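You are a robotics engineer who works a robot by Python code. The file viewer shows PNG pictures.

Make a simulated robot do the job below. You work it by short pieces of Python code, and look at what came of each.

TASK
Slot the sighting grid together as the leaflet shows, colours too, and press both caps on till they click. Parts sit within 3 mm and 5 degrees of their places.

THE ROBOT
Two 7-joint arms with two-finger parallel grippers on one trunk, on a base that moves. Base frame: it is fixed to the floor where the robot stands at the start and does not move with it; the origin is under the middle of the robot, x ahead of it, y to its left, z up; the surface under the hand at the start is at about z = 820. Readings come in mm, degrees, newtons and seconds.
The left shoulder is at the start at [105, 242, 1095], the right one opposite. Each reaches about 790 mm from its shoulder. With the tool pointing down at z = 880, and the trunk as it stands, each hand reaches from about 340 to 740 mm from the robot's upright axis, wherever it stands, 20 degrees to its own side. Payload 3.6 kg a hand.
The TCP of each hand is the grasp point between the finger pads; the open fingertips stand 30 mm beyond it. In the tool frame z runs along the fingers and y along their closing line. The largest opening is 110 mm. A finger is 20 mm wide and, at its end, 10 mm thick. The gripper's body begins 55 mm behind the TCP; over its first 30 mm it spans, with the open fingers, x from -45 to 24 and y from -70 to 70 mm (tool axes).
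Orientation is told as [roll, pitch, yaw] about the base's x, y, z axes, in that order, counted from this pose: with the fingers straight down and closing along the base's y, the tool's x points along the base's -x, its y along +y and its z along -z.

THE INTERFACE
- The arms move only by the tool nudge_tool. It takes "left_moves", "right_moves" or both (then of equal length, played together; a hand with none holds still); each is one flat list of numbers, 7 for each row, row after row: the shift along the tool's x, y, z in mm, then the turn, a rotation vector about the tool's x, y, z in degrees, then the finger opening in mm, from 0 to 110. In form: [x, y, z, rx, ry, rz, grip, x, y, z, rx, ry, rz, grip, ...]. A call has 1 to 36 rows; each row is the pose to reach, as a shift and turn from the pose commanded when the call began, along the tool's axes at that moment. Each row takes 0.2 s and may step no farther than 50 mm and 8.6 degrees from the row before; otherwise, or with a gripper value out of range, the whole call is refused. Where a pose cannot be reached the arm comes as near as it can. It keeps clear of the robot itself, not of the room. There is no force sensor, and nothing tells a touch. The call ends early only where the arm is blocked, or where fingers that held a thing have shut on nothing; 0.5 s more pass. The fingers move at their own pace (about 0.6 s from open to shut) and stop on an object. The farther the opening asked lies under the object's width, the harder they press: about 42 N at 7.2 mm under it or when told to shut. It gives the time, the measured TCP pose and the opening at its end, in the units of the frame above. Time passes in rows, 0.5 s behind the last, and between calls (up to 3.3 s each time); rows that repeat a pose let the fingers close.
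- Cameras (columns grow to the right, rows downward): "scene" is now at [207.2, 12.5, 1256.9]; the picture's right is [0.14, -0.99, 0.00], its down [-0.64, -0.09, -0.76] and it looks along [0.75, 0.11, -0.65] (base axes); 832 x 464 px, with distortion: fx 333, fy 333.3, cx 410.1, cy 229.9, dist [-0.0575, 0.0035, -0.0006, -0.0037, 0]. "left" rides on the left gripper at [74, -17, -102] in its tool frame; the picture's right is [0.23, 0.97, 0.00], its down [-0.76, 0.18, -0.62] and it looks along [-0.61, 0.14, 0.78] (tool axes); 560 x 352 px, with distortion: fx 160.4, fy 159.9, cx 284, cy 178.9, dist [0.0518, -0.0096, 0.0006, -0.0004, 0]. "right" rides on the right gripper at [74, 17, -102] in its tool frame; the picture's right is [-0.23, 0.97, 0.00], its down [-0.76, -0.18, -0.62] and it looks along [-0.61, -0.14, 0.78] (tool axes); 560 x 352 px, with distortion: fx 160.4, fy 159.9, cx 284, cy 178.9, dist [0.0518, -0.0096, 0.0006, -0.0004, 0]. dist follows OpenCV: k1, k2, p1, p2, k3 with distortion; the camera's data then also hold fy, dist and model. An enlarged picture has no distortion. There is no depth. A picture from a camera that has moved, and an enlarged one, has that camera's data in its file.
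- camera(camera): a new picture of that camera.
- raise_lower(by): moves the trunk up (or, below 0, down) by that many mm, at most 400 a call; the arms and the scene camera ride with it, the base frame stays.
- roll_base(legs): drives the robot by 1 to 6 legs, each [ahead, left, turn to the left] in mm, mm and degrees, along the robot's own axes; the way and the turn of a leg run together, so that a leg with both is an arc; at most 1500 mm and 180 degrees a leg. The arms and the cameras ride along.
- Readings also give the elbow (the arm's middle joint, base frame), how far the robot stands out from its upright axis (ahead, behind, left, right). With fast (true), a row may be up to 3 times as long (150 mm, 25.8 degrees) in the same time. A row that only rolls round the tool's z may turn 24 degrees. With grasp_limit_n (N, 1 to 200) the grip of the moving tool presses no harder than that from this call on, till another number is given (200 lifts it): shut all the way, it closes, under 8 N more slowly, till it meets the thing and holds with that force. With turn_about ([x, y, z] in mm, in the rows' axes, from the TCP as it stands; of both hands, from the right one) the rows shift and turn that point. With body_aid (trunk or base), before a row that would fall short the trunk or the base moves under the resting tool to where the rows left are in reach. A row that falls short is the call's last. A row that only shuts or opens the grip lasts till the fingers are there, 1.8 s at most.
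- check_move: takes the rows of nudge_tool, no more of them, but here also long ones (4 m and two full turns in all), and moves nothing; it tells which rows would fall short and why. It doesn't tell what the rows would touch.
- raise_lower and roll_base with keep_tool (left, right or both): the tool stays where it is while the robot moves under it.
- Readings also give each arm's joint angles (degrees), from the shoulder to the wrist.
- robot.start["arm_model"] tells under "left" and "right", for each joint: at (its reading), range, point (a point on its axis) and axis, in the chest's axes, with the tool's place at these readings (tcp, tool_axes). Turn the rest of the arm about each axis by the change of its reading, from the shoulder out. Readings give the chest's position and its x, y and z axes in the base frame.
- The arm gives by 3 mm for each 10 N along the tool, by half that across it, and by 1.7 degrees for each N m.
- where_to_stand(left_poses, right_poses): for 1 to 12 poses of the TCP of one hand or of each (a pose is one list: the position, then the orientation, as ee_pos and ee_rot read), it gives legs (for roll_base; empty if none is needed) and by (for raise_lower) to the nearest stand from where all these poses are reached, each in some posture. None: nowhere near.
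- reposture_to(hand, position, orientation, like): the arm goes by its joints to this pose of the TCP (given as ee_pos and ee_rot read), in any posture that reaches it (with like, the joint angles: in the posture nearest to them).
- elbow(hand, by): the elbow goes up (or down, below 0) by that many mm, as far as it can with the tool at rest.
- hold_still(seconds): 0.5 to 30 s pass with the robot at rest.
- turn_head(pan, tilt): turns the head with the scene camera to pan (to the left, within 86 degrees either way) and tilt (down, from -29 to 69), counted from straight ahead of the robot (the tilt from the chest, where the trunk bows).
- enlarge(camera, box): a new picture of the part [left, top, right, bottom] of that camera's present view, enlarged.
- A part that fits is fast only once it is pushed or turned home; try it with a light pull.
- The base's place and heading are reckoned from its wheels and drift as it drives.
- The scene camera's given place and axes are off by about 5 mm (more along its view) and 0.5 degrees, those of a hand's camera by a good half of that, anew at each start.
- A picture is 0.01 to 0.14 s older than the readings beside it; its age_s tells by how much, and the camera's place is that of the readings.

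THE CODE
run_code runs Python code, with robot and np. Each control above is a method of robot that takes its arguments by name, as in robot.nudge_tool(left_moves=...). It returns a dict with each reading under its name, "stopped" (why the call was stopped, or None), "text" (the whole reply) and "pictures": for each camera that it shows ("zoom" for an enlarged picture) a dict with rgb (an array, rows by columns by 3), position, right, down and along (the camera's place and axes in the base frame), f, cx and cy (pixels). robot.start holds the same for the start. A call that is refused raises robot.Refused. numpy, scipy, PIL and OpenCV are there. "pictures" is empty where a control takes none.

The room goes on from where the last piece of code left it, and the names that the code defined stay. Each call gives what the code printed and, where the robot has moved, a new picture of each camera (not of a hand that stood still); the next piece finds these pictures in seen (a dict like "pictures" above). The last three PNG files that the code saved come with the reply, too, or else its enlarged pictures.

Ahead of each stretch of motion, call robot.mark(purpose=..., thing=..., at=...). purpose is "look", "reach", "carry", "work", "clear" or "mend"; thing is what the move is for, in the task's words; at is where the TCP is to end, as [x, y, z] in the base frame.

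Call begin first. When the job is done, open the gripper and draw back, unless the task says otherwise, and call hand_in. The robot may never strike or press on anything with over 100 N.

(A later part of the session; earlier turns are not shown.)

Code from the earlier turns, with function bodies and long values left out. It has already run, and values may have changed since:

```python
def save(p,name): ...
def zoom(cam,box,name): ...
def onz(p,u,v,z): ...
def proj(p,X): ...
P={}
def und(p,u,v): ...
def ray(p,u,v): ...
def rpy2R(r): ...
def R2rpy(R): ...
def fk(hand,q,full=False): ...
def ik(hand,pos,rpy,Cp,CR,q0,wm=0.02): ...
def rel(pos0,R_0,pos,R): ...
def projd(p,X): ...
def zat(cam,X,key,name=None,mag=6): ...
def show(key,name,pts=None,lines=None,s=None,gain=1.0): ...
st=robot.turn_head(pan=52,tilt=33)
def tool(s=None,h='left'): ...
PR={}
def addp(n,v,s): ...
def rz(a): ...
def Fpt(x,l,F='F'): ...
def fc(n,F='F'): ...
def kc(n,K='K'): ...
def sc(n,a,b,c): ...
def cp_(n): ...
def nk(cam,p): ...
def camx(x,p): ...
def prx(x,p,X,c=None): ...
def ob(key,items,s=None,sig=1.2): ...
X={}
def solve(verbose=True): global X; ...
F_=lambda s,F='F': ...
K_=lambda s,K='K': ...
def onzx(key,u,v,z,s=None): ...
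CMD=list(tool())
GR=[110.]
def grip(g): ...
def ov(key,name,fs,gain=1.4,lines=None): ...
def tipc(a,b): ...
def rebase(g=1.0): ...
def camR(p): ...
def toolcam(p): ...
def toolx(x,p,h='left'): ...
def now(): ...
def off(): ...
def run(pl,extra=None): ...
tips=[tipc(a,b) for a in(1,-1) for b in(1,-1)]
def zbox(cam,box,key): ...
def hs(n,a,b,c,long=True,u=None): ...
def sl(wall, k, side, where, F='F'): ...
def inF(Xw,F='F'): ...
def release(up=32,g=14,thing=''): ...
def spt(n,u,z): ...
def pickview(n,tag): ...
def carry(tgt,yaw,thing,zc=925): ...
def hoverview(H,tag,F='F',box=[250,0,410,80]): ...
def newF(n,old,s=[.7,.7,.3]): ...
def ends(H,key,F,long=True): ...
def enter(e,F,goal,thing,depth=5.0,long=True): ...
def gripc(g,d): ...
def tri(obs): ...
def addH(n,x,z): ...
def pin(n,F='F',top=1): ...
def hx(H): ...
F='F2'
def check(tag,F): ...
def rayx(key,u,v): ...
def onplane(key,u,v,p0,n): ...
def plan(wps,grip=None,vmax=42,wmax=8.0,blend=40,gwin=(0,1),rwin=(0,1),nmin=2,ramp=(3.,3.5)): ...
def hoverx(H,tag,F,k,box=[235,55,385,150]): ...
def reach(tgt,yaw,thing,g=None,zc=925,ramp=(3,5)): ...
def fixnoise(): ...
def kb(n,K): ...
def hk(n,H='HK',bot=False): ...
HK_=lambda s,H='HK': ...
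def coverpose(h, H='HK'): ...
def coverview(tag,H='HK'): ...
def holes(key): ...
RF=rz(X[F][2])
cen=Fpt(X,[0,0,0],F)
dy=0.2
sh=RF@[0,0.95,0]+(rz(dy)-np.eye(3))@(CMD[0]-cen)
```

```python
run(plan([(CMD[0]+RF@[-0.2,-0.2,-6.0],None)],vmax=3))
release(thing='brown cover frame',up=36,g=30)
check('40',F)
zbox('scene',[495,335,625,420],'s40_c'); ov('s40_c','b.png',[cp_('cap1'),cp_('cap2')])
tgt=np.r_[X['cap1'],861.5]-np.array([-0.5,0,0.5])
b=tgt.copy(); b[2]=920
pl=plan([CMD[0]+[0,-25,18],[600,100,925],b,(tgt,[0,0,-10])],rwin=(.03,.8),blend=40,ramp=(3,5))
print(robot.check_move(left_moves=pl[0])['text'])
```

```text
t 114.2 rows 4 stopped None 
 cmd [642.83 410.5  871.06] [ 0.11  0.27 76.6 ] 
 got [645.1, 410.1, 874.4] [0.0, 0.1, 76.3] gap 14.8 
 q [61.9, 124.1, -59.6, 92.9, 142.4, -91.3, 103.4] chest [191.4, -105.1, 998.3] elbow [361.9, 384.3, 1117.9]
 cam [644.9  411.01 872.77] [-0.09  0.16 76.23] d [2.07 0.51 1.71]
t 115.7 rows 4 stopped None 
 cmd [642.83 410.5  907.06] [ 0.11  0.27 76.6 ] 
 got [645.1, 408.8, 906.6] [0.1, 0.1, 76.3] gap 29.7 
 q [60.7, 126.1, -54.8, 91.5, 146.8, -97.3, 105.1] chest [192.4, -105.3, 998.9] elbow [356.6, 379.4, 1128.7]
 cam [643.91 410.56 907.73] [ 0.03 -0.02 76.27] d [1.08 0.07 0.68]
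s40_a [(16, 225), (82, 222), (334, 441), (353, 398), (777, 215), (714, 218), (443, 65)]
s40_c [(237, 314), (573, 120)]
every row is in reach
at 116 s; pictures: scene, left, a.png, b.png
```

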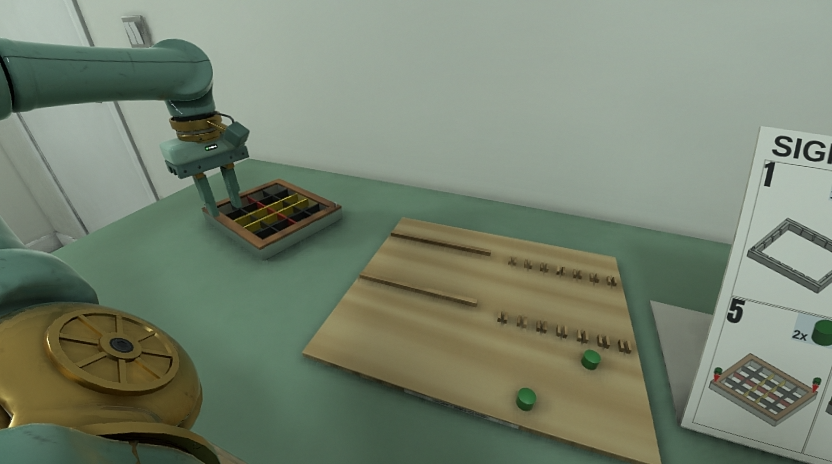

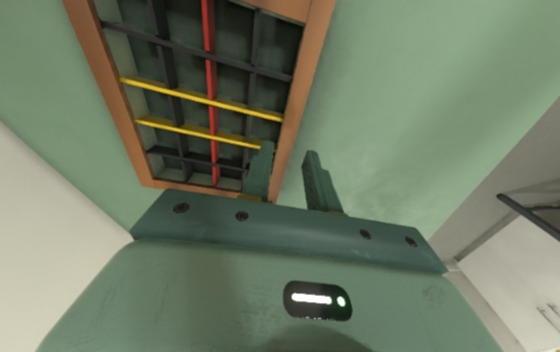

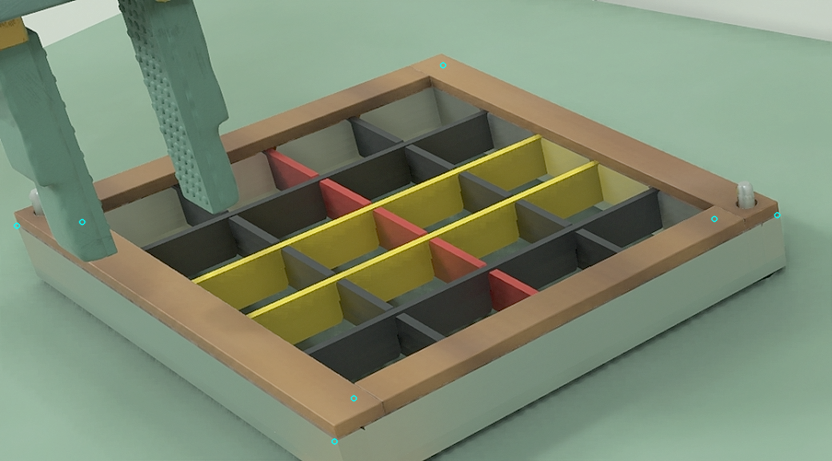

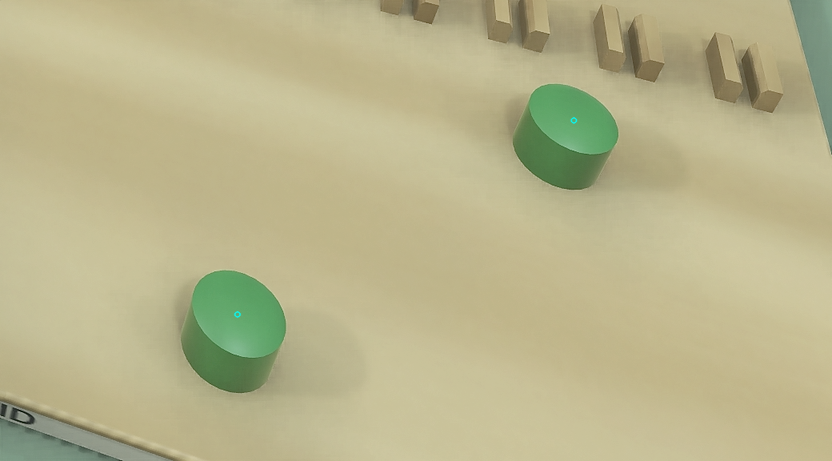

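```python
for hh in (11,12,13,14): print(hh,onzx('s40_c',246,357,X['ztray'][0]+hh),onzx('s40_c',240,392,X['ztray'][0]))
pl=plan([CMD[0]+[0,-25,18],[645,90,925],b,(tgt,[0,0,-10])],rwin=(.03,.8),blend=40,ramp=(3,5))
c=robot.check_move(left_moves=pl[0]); assert 'every row' in c['text']
robot.mark(purpose='reach',thing='green cap',at=list(tgt)); run(pl)
def circ(c,r,R=np.eye(3),n=24): 
    q=[c+R@[r*np.cos(a),r*np.sin(a),0] for a in np.linspace(0,2*np.pi,n+1)]; return list(zip(q[:-1],q[1:]))
def capview(n,tag):
    tp,tR=now()
    zbox('left',[245,110,340,170],'l%s_b'%tag); zat('scene',tp+[0,0,-20],'s%s_a'%tag,mag=6)
    c=cp_(n)(X,None); L=circ(c,9)+circ(c-[0,0,X['caph'][0]],9)
    ov('l%s_b'%tag,'b.png',tips,lines=L); ov('s%s_a'%tag,'c.png',tips,lines=L)
    print('cap top in tool',tR.T@(c-tp))
capview('cap1','41')
```

```text
11 [ 531.27 -124.38  838.48] [ 530.6  -125.39  827.48]
12 [ 530.63 -124.28  839.48] [ 530.6  -125.39  827.48]
13 [ 529.98 -124.18  840.48] [ 530.6  -125.39  827.48]
14 [ 529.33 -124.07  841.48] [ 530.6  -125.39  827.48]
t 119.9 rows 19 stopped None 
 cmd [ 538.53 -121.34  861.  ] [  0.   0. -10.] 
 got [537.4, -122.3, 861.3] [0.2, -0.2, -10.2] gap 29.7 
 q [-33.7, 142.8, 63.8, 127.6, 135.1, -85.0, 122.1] chest [192.4, -105.4, 998.8] elbow [591.8, 151.1, 1130.8]
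 cam [ 537.54 -123.19  860.54] [  0.1   -0.16 -10.3 ] d [-0.99 -1.85 -0.46]
l41_b [(733, 459), (342, 376), (659, 666), (296, 595)]
s41_a [(279, 255), (449, 354), (317, 170), (481, 261)]
cap top in tool [-0.1   1.87 19.78]
at 120 s; pictures: scene, left, b.png, c.png
```

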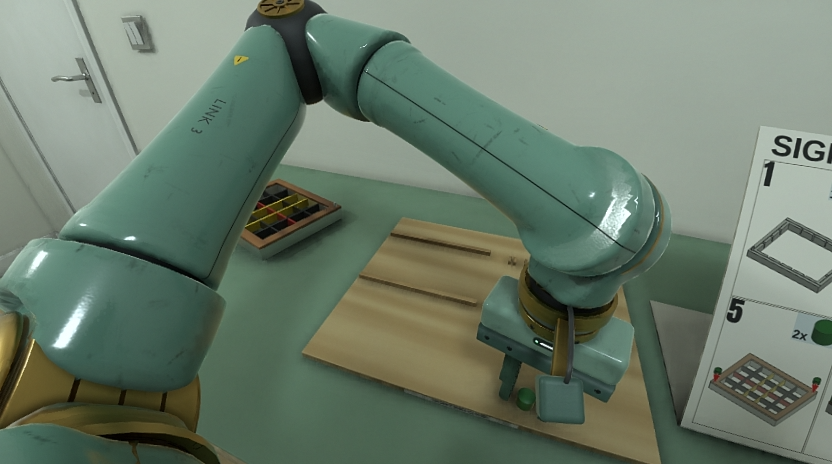

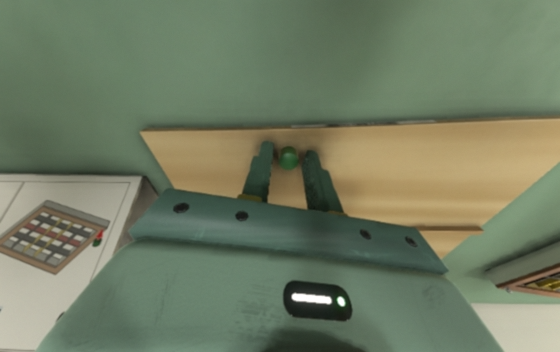

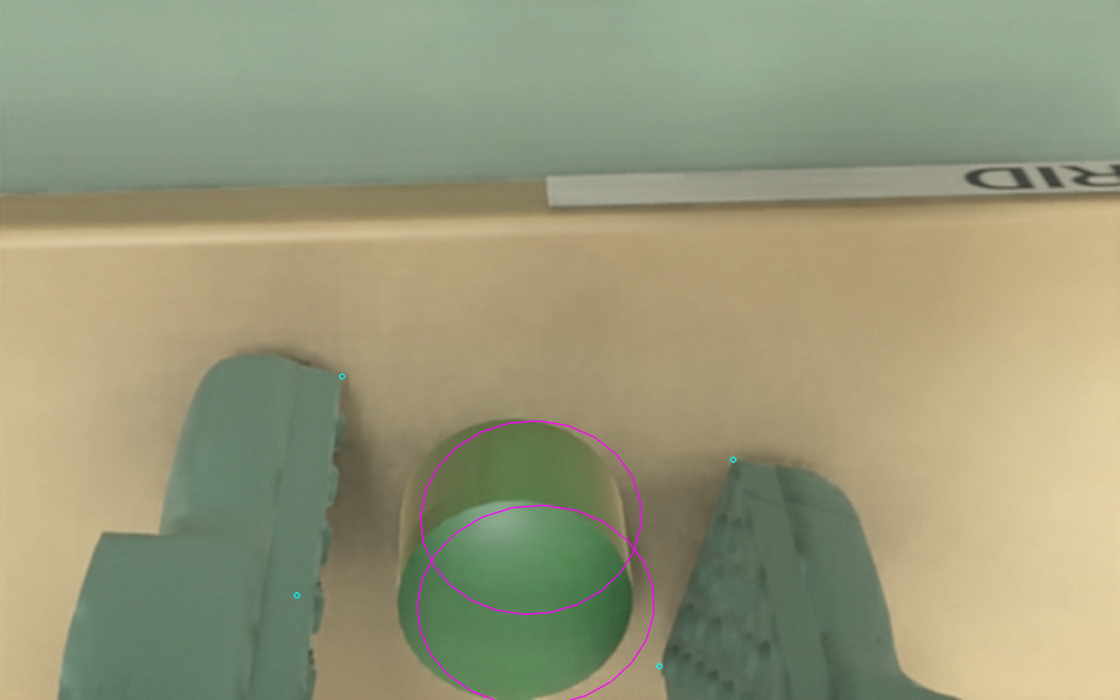

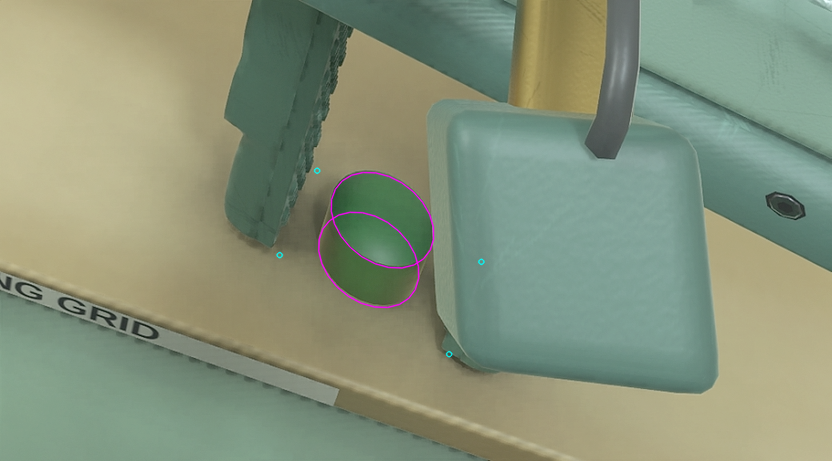

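```python
grip(0); assert 14<st['left_finger_gap']<18.5
zbox('left',[255,130,335,180],'l42_b')
pa=pin('A',F)(X,None); tgt=pa+[0,0,33.3+4]-np.array([1.8,0,0.3])
a=CMD[0].copy(); a[2]=920; b=tgt.copy(); b[2]=930
pl=plan([a,[640,90,930],b,(tgt,[0,0,40])],rwin=(.08,.88),blend=35,ramp=(3,5))
c=robot.check_move(left_moves=pl[0]); assert 'every row' in c['text'],c['text']
robot.mark(purpose='carry',thing='green cap',at=list(tgt)); run(pl)
addp('HC1',[0.1,0,33.3],[1,.3,1]); X['HC1']=PR['HC1'][0].copy()
def hc(H,top=0):
    def f(x,p):
        tp,tR=toolx(x,p); return tp+tR@(x[H]-[0,0,top*12.5])
    return f
def pinview(H,n,tag,new=True):
    if new:
        zbox('left',[245,115,340,175],'l%s_a'%tag); zat('scene',pin(n,F)(X,None),'s%s_a'%tag,mag=12); zbox('left',[0,0,420,240],'l%s_b'%tag)
    p=P['l%s_a'%tag]; tp,tR=toolx(X,p)
    L=circ(hc(H)(X,p),9,tR)+circ(hc(H,1)(X,p),9,tR)+circ(pin(n,F)(X,None),2.05)+circ(pin(n,F)(X,None)-[0,0,9],3)
    ov('l%s_a'%tag,'a.png',[fc(n,F),fc(n+'b',F)],lines=L); ov('s%s_a'%tag,'c.png',[fc(n,F),fc(n+'b',F),pin(n,F)]+tips[:2],lines=L); ov('l%s_b'%tag,'b.png',[])
    print('cap bottom - pin top',hc(H)(X,p)-pin(n,F)(X,None))
pinview('HC1','A','43')
```

```text
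t 120.4 rows 1 stopped None 
 cmd [ 538.53 -121.34  861.  ] [  0.   0. -10.] 
 got [537.4, -122.2, 859.8] [0.2, -0.2, -10.2] gap 16.6 
 q [-33.7, 142.7, 63.8, 127.6, 135.0, -85.0, 122.0] chest [192.4, -105.4, 998.7] elbow [595.1, 150.7, 1132.3]
 cam [ 537.69 -122.71  860.1 ] [  0.1   -0.13 -10.32] d [-0.84 -1.36 -0.9 ]
t 126.1 rows 22 stopped None 
 cmd [666.62 504.66 892.66] [ 0.  0. 40.] 
 got [668.6, 504.9, 891.4] [-0.1, -0.1, 39.7] gap 16.6 
 q [-42.8, 76.3, 95.5, 63.5, 132.5, -151.4, 84.9] chest [192.5, -105.1, 998.6] elbow [421.0, 396.7, 970.9]
 cam [668.61 505.48 892.5 ] [-0.01 -0.08 39.63] d [ 1.99  0.83 -0.16]
l43_a [(616, 393), (603, 288)]
s43_a [(324, 311), (368, 420), (366, 238), (277, 240), (396, 227)]
l43_b []
cap bottom - pin top [0.15 0.79 3.54]
at 126 s; pictures: scene, left, a.png, c.png, b.png
```

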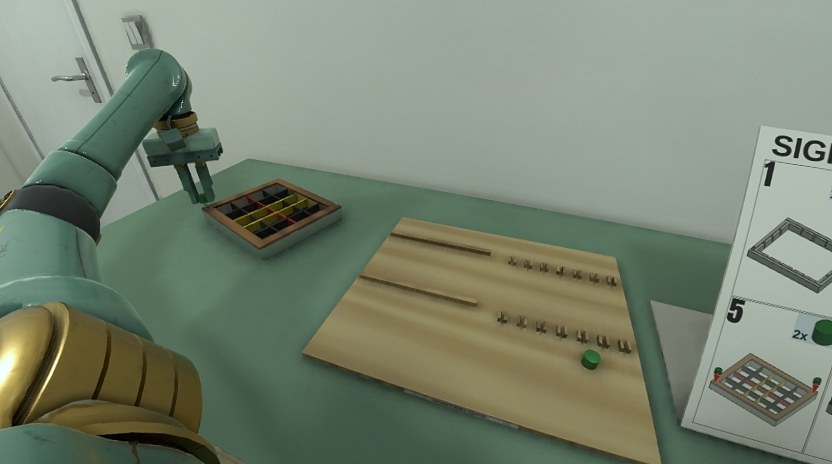

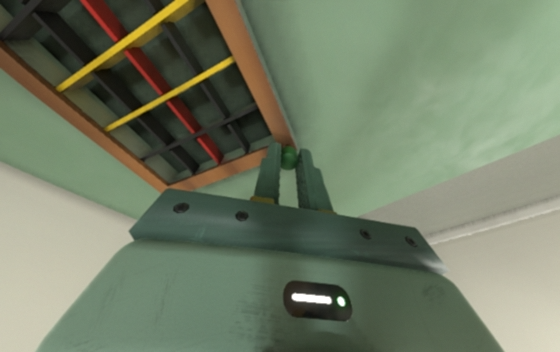

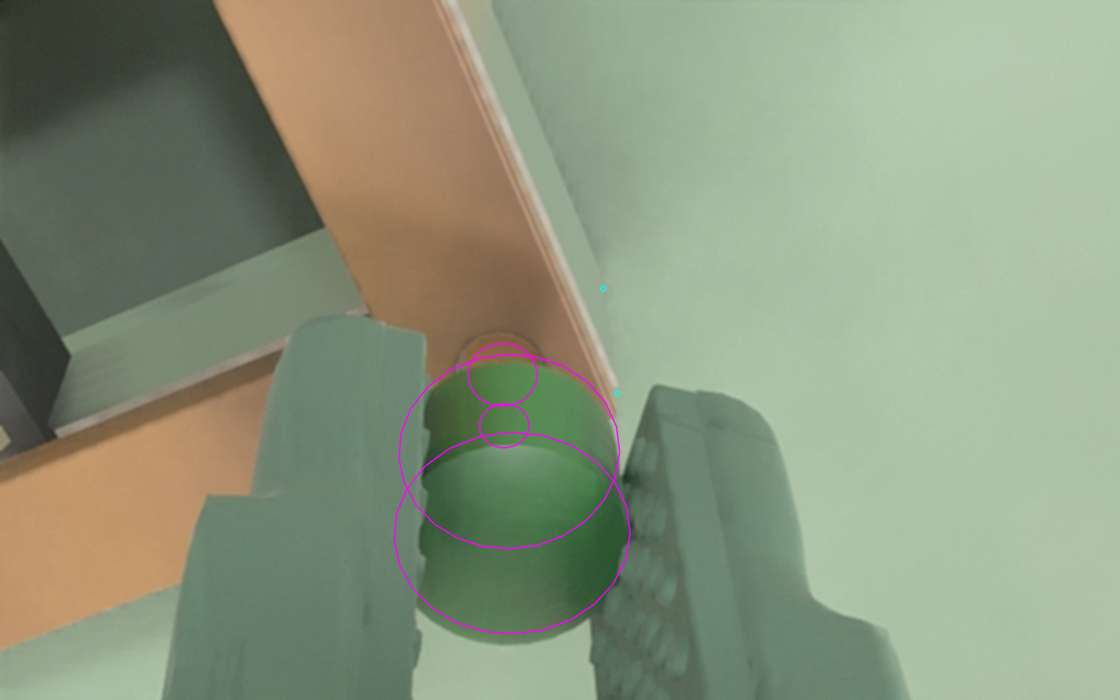

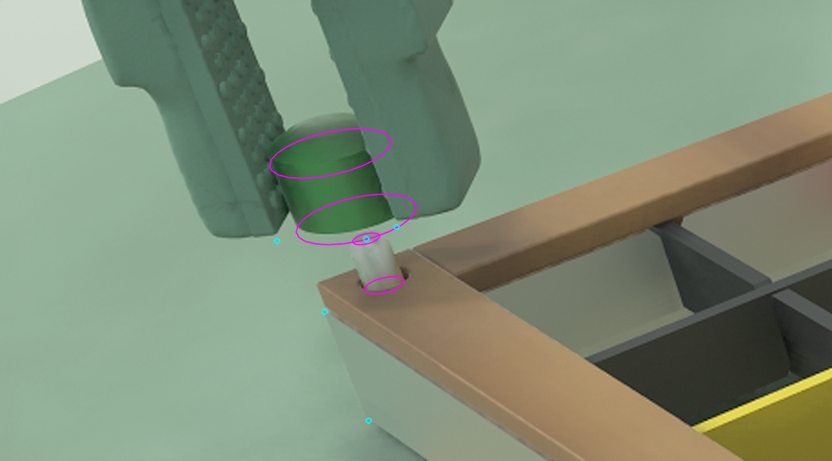

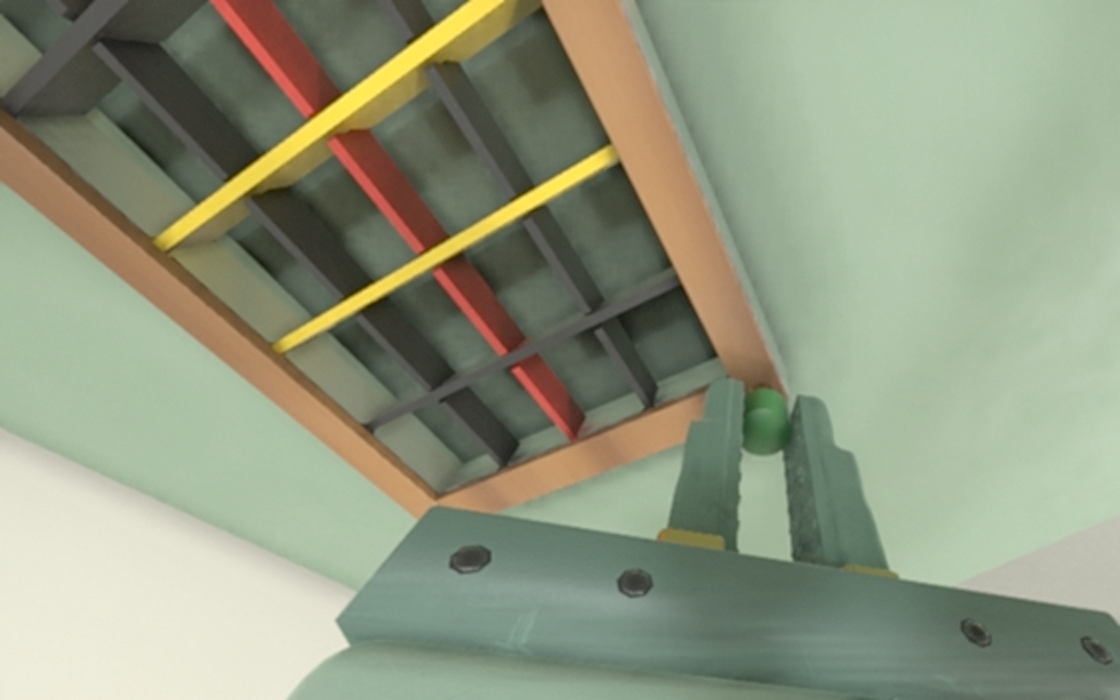

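```python
def cr(i,j): return lambda x,p: Fpt(x,[i*x['slot'][0],j*x['slot'][0],0],F)
ob('l43_a',[(hc('HC1',1),512,546),(sl('+u',1,1,'top',F),58,437),(fc('Ai',F),370,306)],sig=2)
ob('l43_a',[(tipc(1,-1),427,333),(tipc(1,1),655,383)],sig=2)
ob('l43_b',[(cr(1.5,1),601,316),(cr(.5,1),524,203),(cr(.5,0),437,257),(cr(.5,-1),346,310),(cr(-.5,0),328,120),(cr(-.5,1),424,52),(cr(-.5,-1),240,187),(fc('Dib',F),463,463)],sig=2)
ob('s43_a',[(fc('A',F),324,312),(fc('Ab',F),367,420),(pin('A',F),366,238)],sig=1.5)
ob('s43_a',[(hc('HC1',1),328,141),(tipc(1,1),277,236),(tipc(1,-1),394,220)],sig=2.5)
fixnoise(); solve(['HC1','F2','n_left_%.1f'%st['t']])
pinview('HC1','A','43',new=False)
```

```text
rms 0.56
  out 2 fr_a (127.0, 240.0) [-2.99 -1.1 ]
  out 8 fr_b (722.0, 241.0) [ 1.33 -2.65]
  out 72 h1_e (294.0, 221.0) [-4.25 -1.38]
  out 411 l43_a (184.75, 152.75) [ 3.25 -1.53]
  out 414 l43_b (300.25, 157.75) [-1.93  1.6 ]
  out 418 l43_b (163.75, 59.75) [-1.58  2.1 ]
HC1 [-0.24  0.03 32.52] +- [0.47 0.21 0.58]
F2 [722.29 390.26  76.02] +- [0.29 0.28 0.06]
n_left_126.1 [ 0.3   0.04  0.79 -0.04 -0.01  0.08] +- [0.38 0.43 0.38 0.08 0.08 0.08]
l43_a [(619, 387), (605, 283)]
s43_a [(324, 311), (368, 420), (365, 238), (276, 235), (395, 221)]
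l43_b []
cap bottom - pin top [0.67 1.08 5.25]
at 126 s; pictures: a.png, c.png, b.png
```

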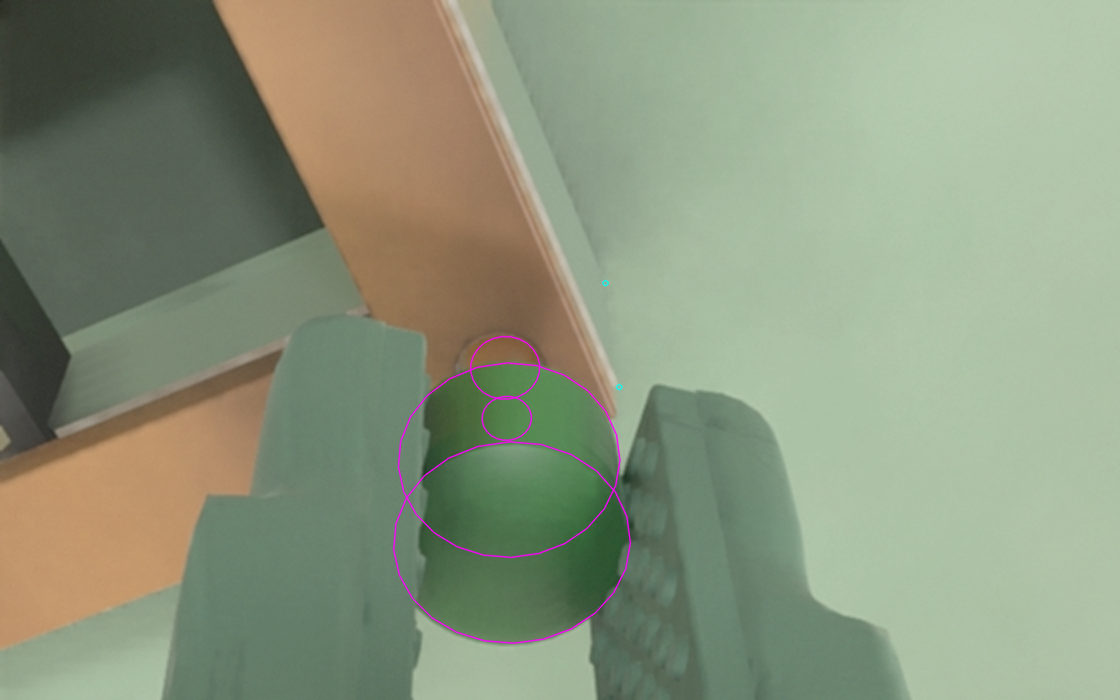

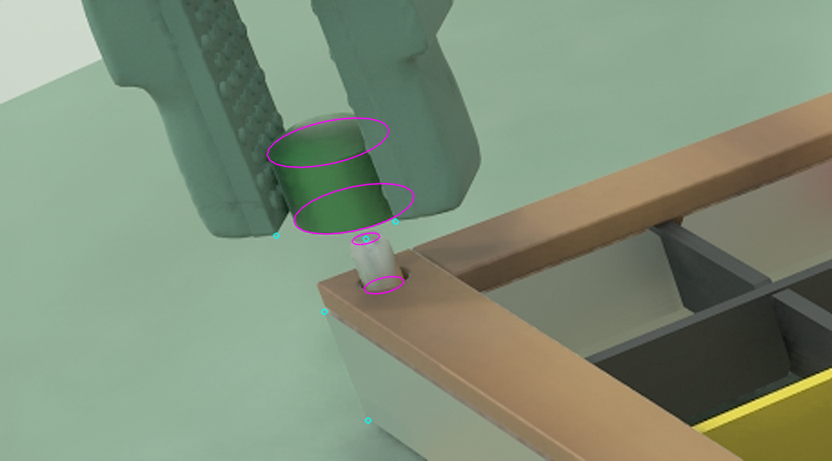

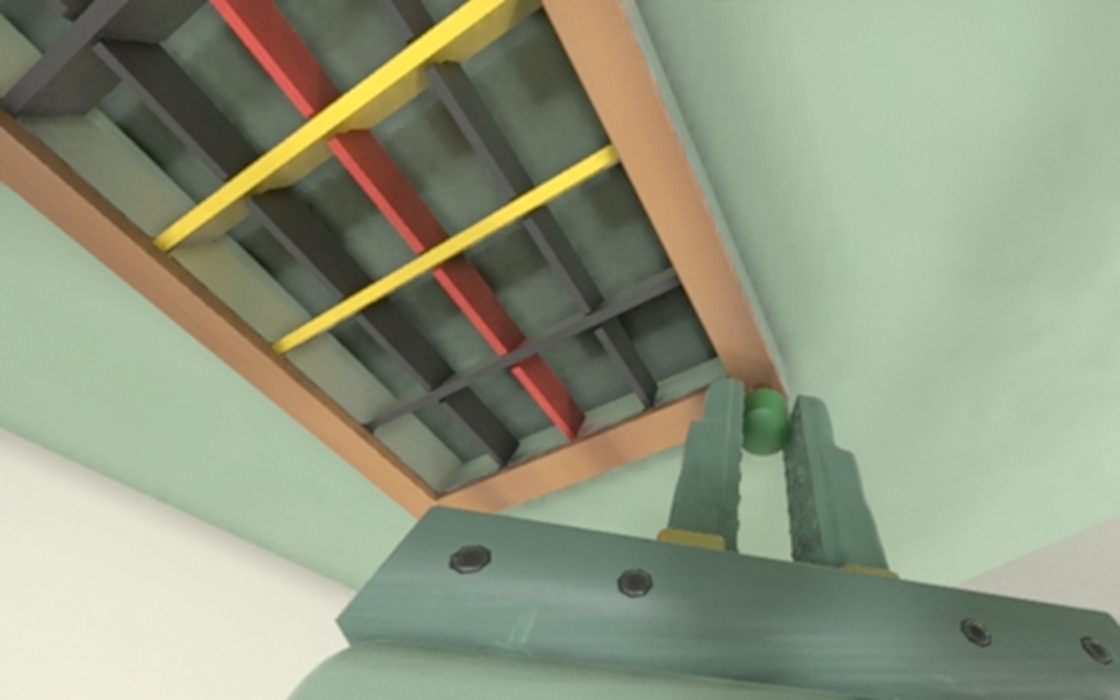

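```python
sh=np.array([-0.55,-0.9,0])
t=CMD[0]+sh+[0,0,-9.3]
robot.mark(purpose='carry',thing='green cap',at=list(t))
run(plan([CMD[0]+sh+[0,0,-1.5],(t,None)],vmax=3,blend=1))
pinview('HC1','A','44')
```

```text
t 127.5 rows 6 stopped None 
 cmd [666.07 503.76 883.36] [ 0.  0. 40.] 
 got [667.9, 502.8, 882.1] [-0.1, 0.2, 39.5] gap 16.6 
 q [-41.6, 75.5, 92.9, 64.3, 130.8, -148.5, 82.8] chest [192.2, -105.3, 998.6] elbow [417.8, 395.0, 971.0]
 cam [668.41 504.54 883.01] [-0.03  0.14 39.56] d [ 2.34  0.79 -0.34]
l44_a [(627, 456), (612, 341)]
s44_a [(318, 313), (363, 423), (361, 239), (293, 293), (413, 279)]
l44_b []
cap bottom - pin top [ 0.08  0.03 -5.03]
at 128 s; pictures: scene, left, a.png, c.png, b.png
```

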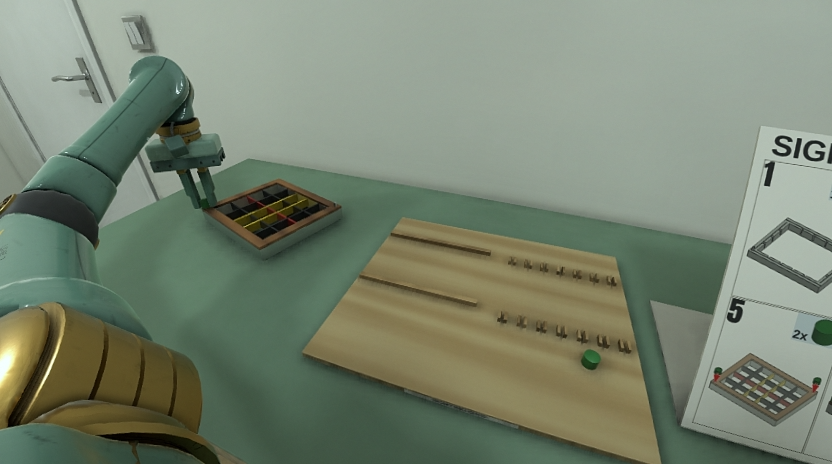

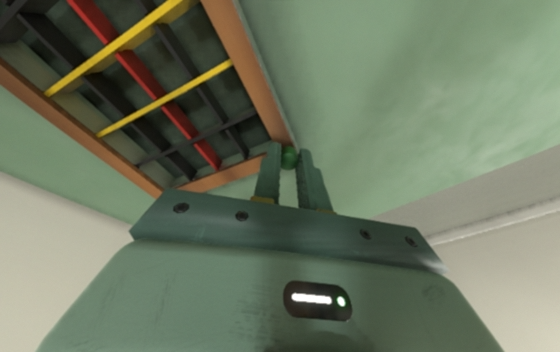

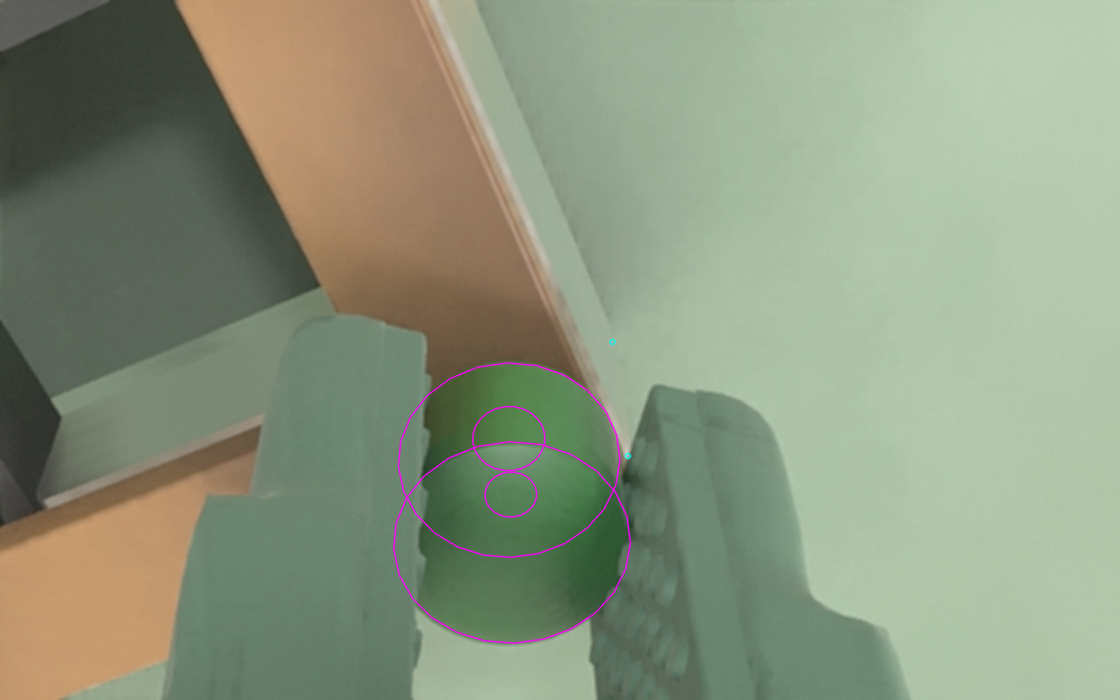

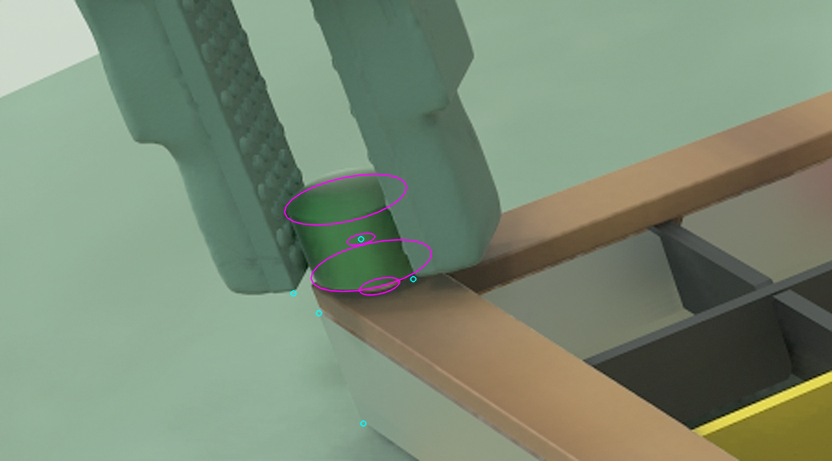

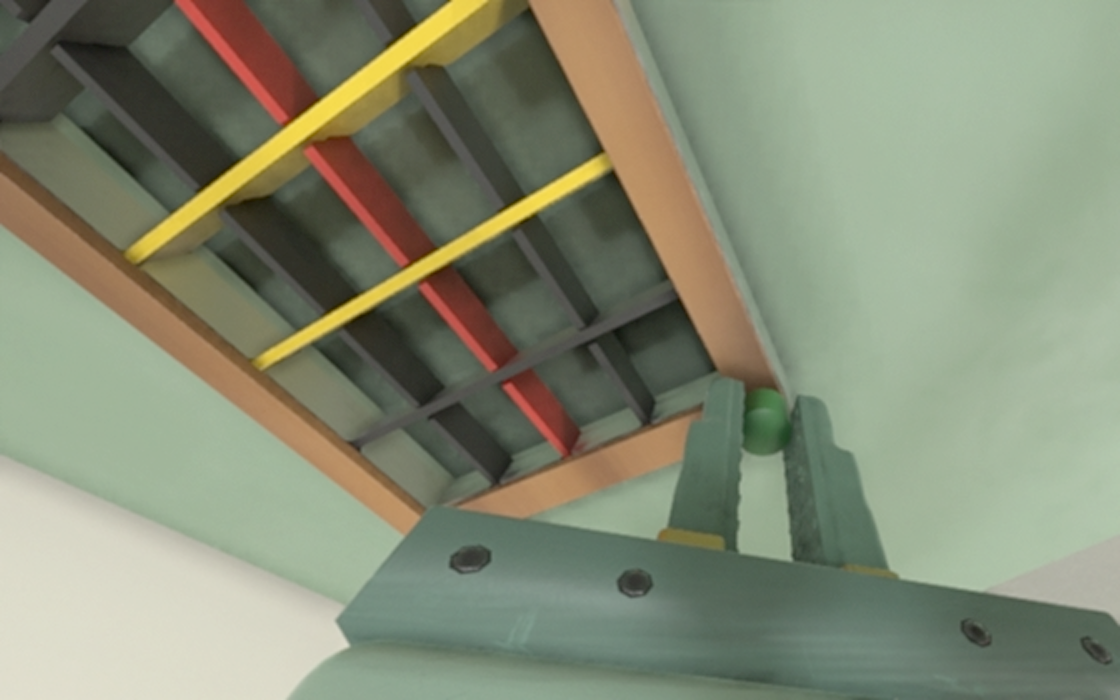

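```python
zfree=CMD[0][2]
t=CMD[0]+[0,0,-12]
robot.mark(purpose='work',thing='green cap',at=list(CMD[0]+[0,0,-4.3]))
run(plan([(t,None)],vmax=3.5))
pinview('HC1','A','45')
show('s45_a','b.png',gain=1.4)
```

```text
t 129.0 rows 7 stopped None 
 cmd [666.07 503.76 871.36] [ 0.  0. 40.] 
 got [667.3, 503.0, 879.5] [0.0, -0.5, 39.8] gap 16.6 
 q [-40.9, 75.1, 91.7, 64.8, 129.3, -146.7, 81.7] chest [190.1, -107.1, 998.9] elbow [418.7, 397.2, 967.1]
 cam [667.54 504.41 880.22] [ 0.03 -0.47 39.79] d [1.47 0.66 8.87]
l45_a [(623, 474), (608, 355)]
s45_a [(324, 310), (368, 419), (366, 237), (302, 307), (419, 293)]
l45_b []
cap bottom - pin top [-0.55  0.15 -7.82]
at 129 s; pictures: scene, a.png, c.png, b.png
```

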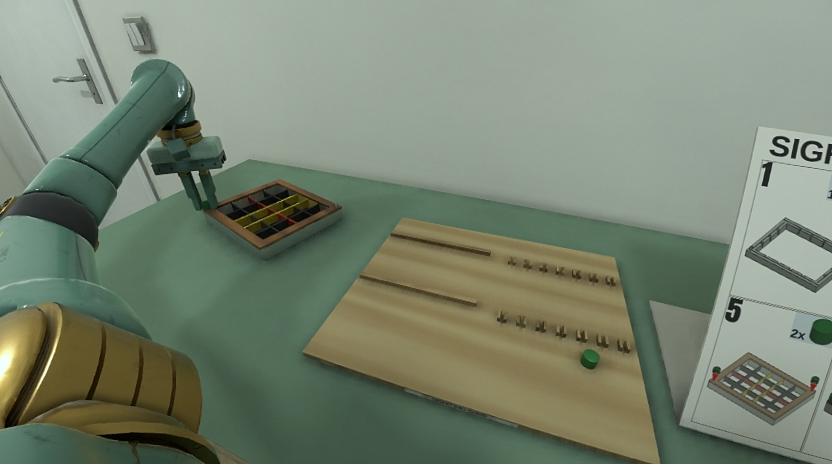

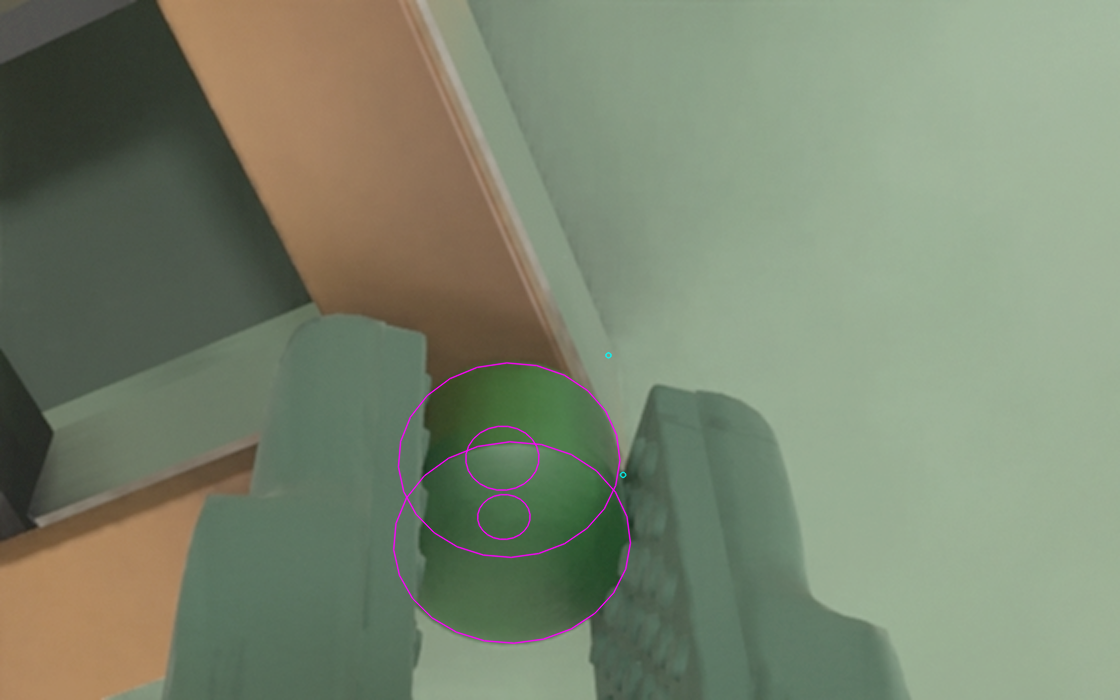

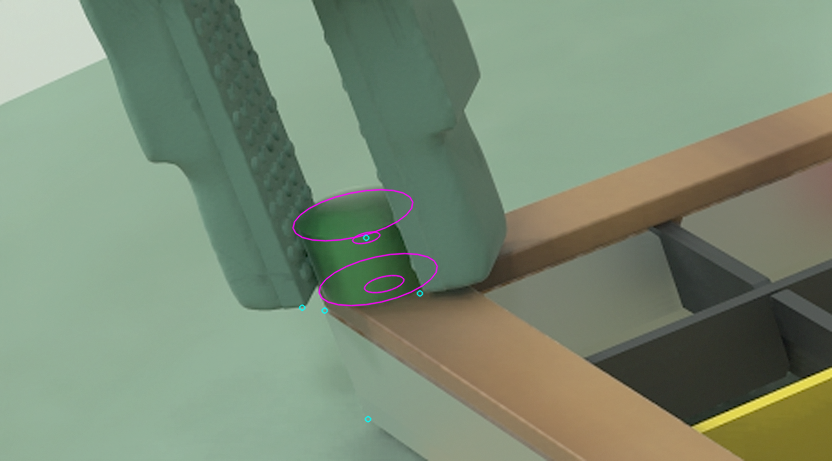

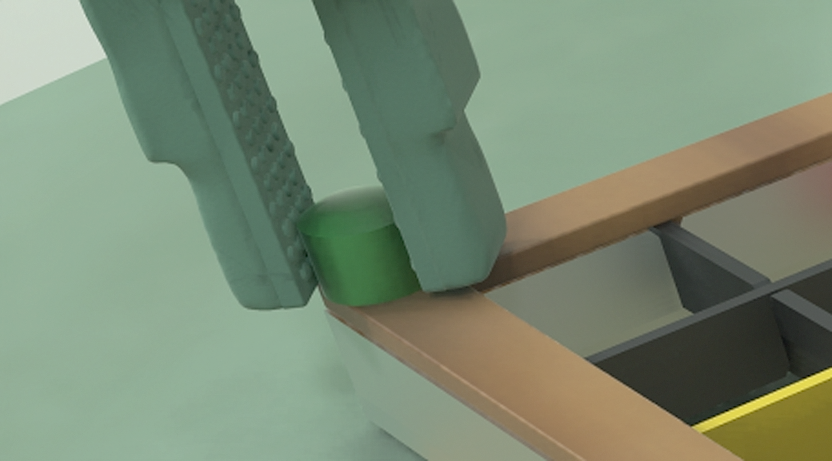

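```python
t=CMD[0].copy(); t[2]=880.2+3.2
robot.mark(purpose='work',thing='green cap',at=list(t))
run(plan([(t,None)],vmax=5))
pinview('HC1','A','46')
show('s46_a','b.png',gain=1.4)
```

```text
t 130.1 rows 4 stopped None 
 cmd [666.07 503.76 883.4 ] [ 0.  0. 40.] 
 got [668.2, 504.3, 881.6] [0.0, -0.1, 39.6] gap 16.5 
 q [-41.6, 75.3, 92.9, 64.6, 130.6, -148.2, 82.8] chest [192.6, -105.9, 998.8] elbow [416.6, 397.5, 971.0]
 cam [668.67 504.86 880.78] [-0.15 -0.02 39.56] d [ 2.61  1.11 -2.62]
l46_a [(631, 463), (616, 347)]
s46_a [(320, 310), (364, 419), (362, 237), (301, 301), (418, 287)]
l46_b []
cap bottom - pin top [ 0.46  0.35 -7.26]
at 130 s; pictures: scene, a.png, c.png, b.png
```

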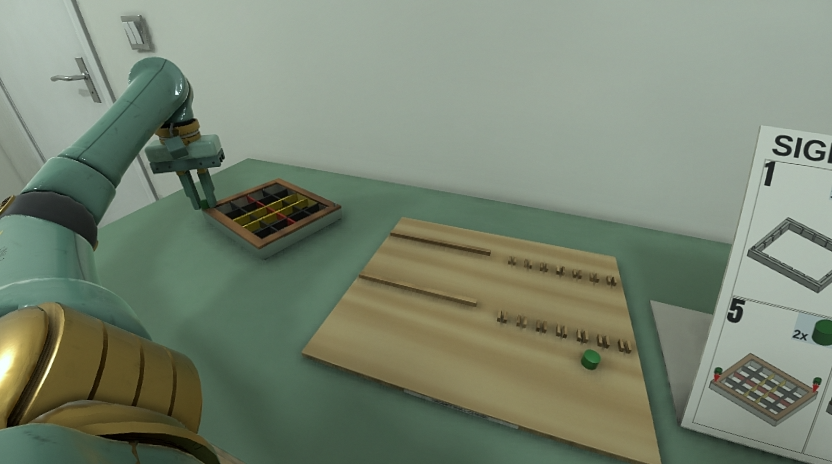

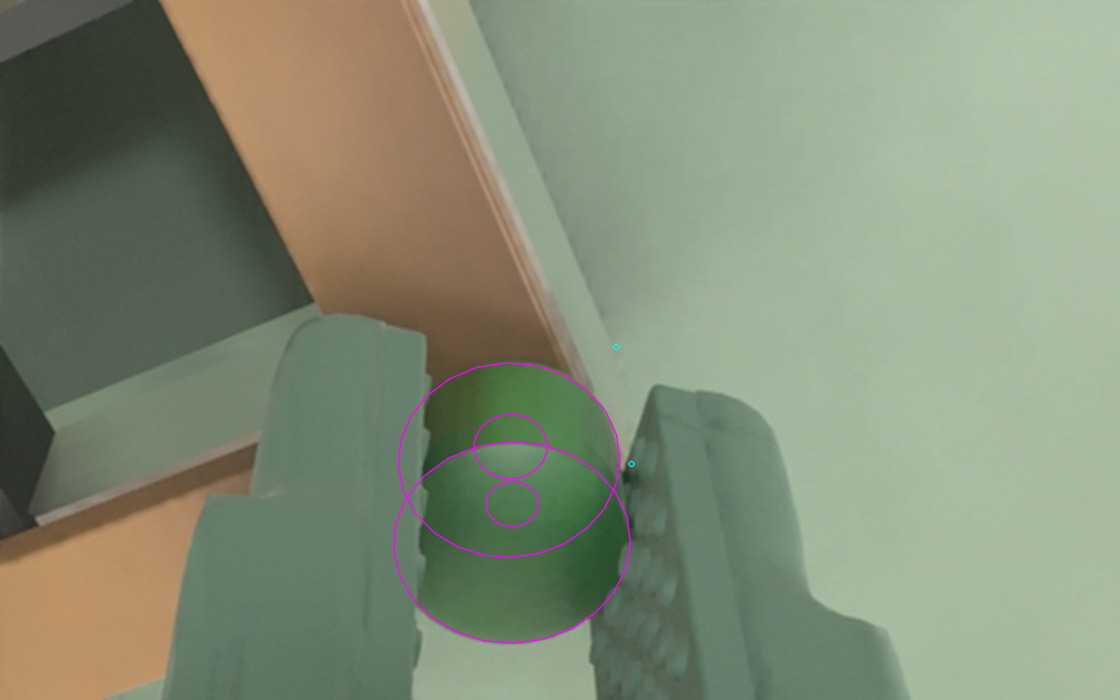

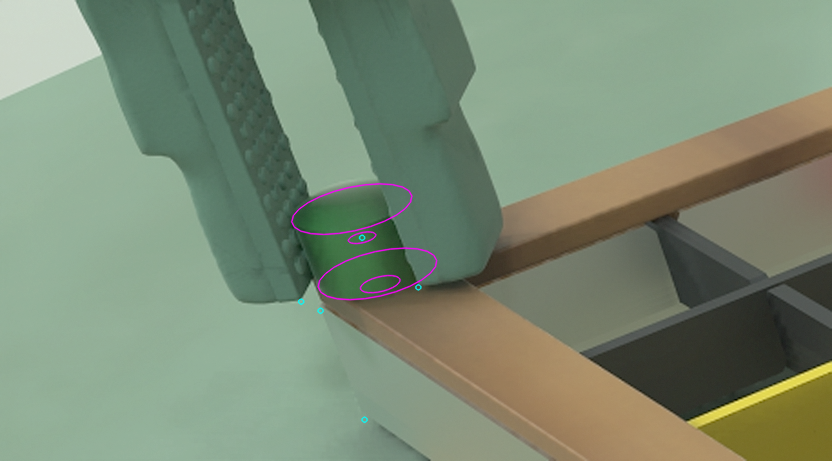

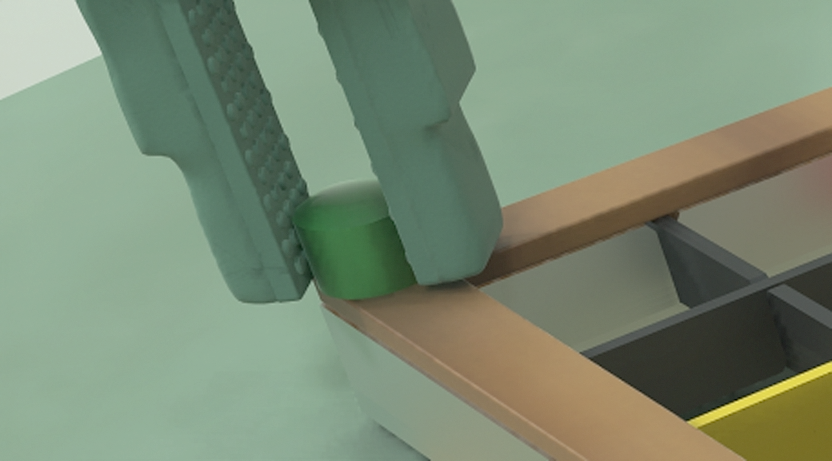

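```python
def release2(down,up,g,thing):
    t=CMD[0]+[0,0,up]; robot.mark(purpose='clear',thing=thing,at=list(t))
    r=lambda z,gg: list(map(float,CMD[1].T@np.array([0,0,z])))+[0.,0.,0.,float(gg)]
    rows=r(-down,GR[0])+r(-down,g)+r(0.12*up,g)+r(.45*up,g)+r(.85*up,g)+r(up,g)
    run((rows,t,CMD[1],g))
release2(2.4,28,30,'green cap')
zat('scene',pin('A',F)(X,None),'s47_a',mag=12); ov('s47_a','a.png',[fc('A',F),fc('Ab',F)])
tgt=np.r_[X['cap2'],861.5]-np.array([-1.0,-0.5,-0.3]); b=tgt.copy(); b[2]=915
pl=plan([CMD[0]+[0,-25,18],[650,100,928],b,(tgt,[0,0,-10])],rwin=(.03,.8),blend=35,ramp=(3,6))
c=robot.check_move(left_moves=pl[0]); assert 'every row' in c['text'],c['text']
robot.mark(purpose='reach',thing='green cap',at=list(tgt)); run(pl)
capview('cap2','48')
```

```text
t 131.8 rows 6 stopped None 
 cmd [666.07 503.76 911.4 ] [ 0.  0. 40.] 
 got [668.6, 503.4, 911.6] [-0.1, 0.0, 39.6] gap 29.5 
 q [-46.8, 77.9, 101.6, 62.2, 137.5, -157.8, 89.9] chest [192.3, -106.0, 999.0] elbow [428.4, 395.3, 983.6]
 cam [667.68 504.92 911.05] [-0.01  0.04 39.6 ] d [ 1.61  1.16 -0.35]
s47_a [(317, 312), (362, 422)]
Traceback (most recent call last):
  File "code71", line 11, in <module>
    c=robot.check_move(left_moves=pl[0]); assert 'every row' in c['text'],c['text']
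                                                 ^^^^^^^^^^^^^^^^^^^^^^^^
AssertionError: left hand would fall short: row 19, 20 (row 19: joint 2 at its end (1 is at the shoulder); short by 8.0 mm and 0.0 degrees; another posture of the arm reaches the last pose; with body_aid the robot looks for a place from which the rows are in reach)
at 132 s; pictures: scene, left, a.png
```

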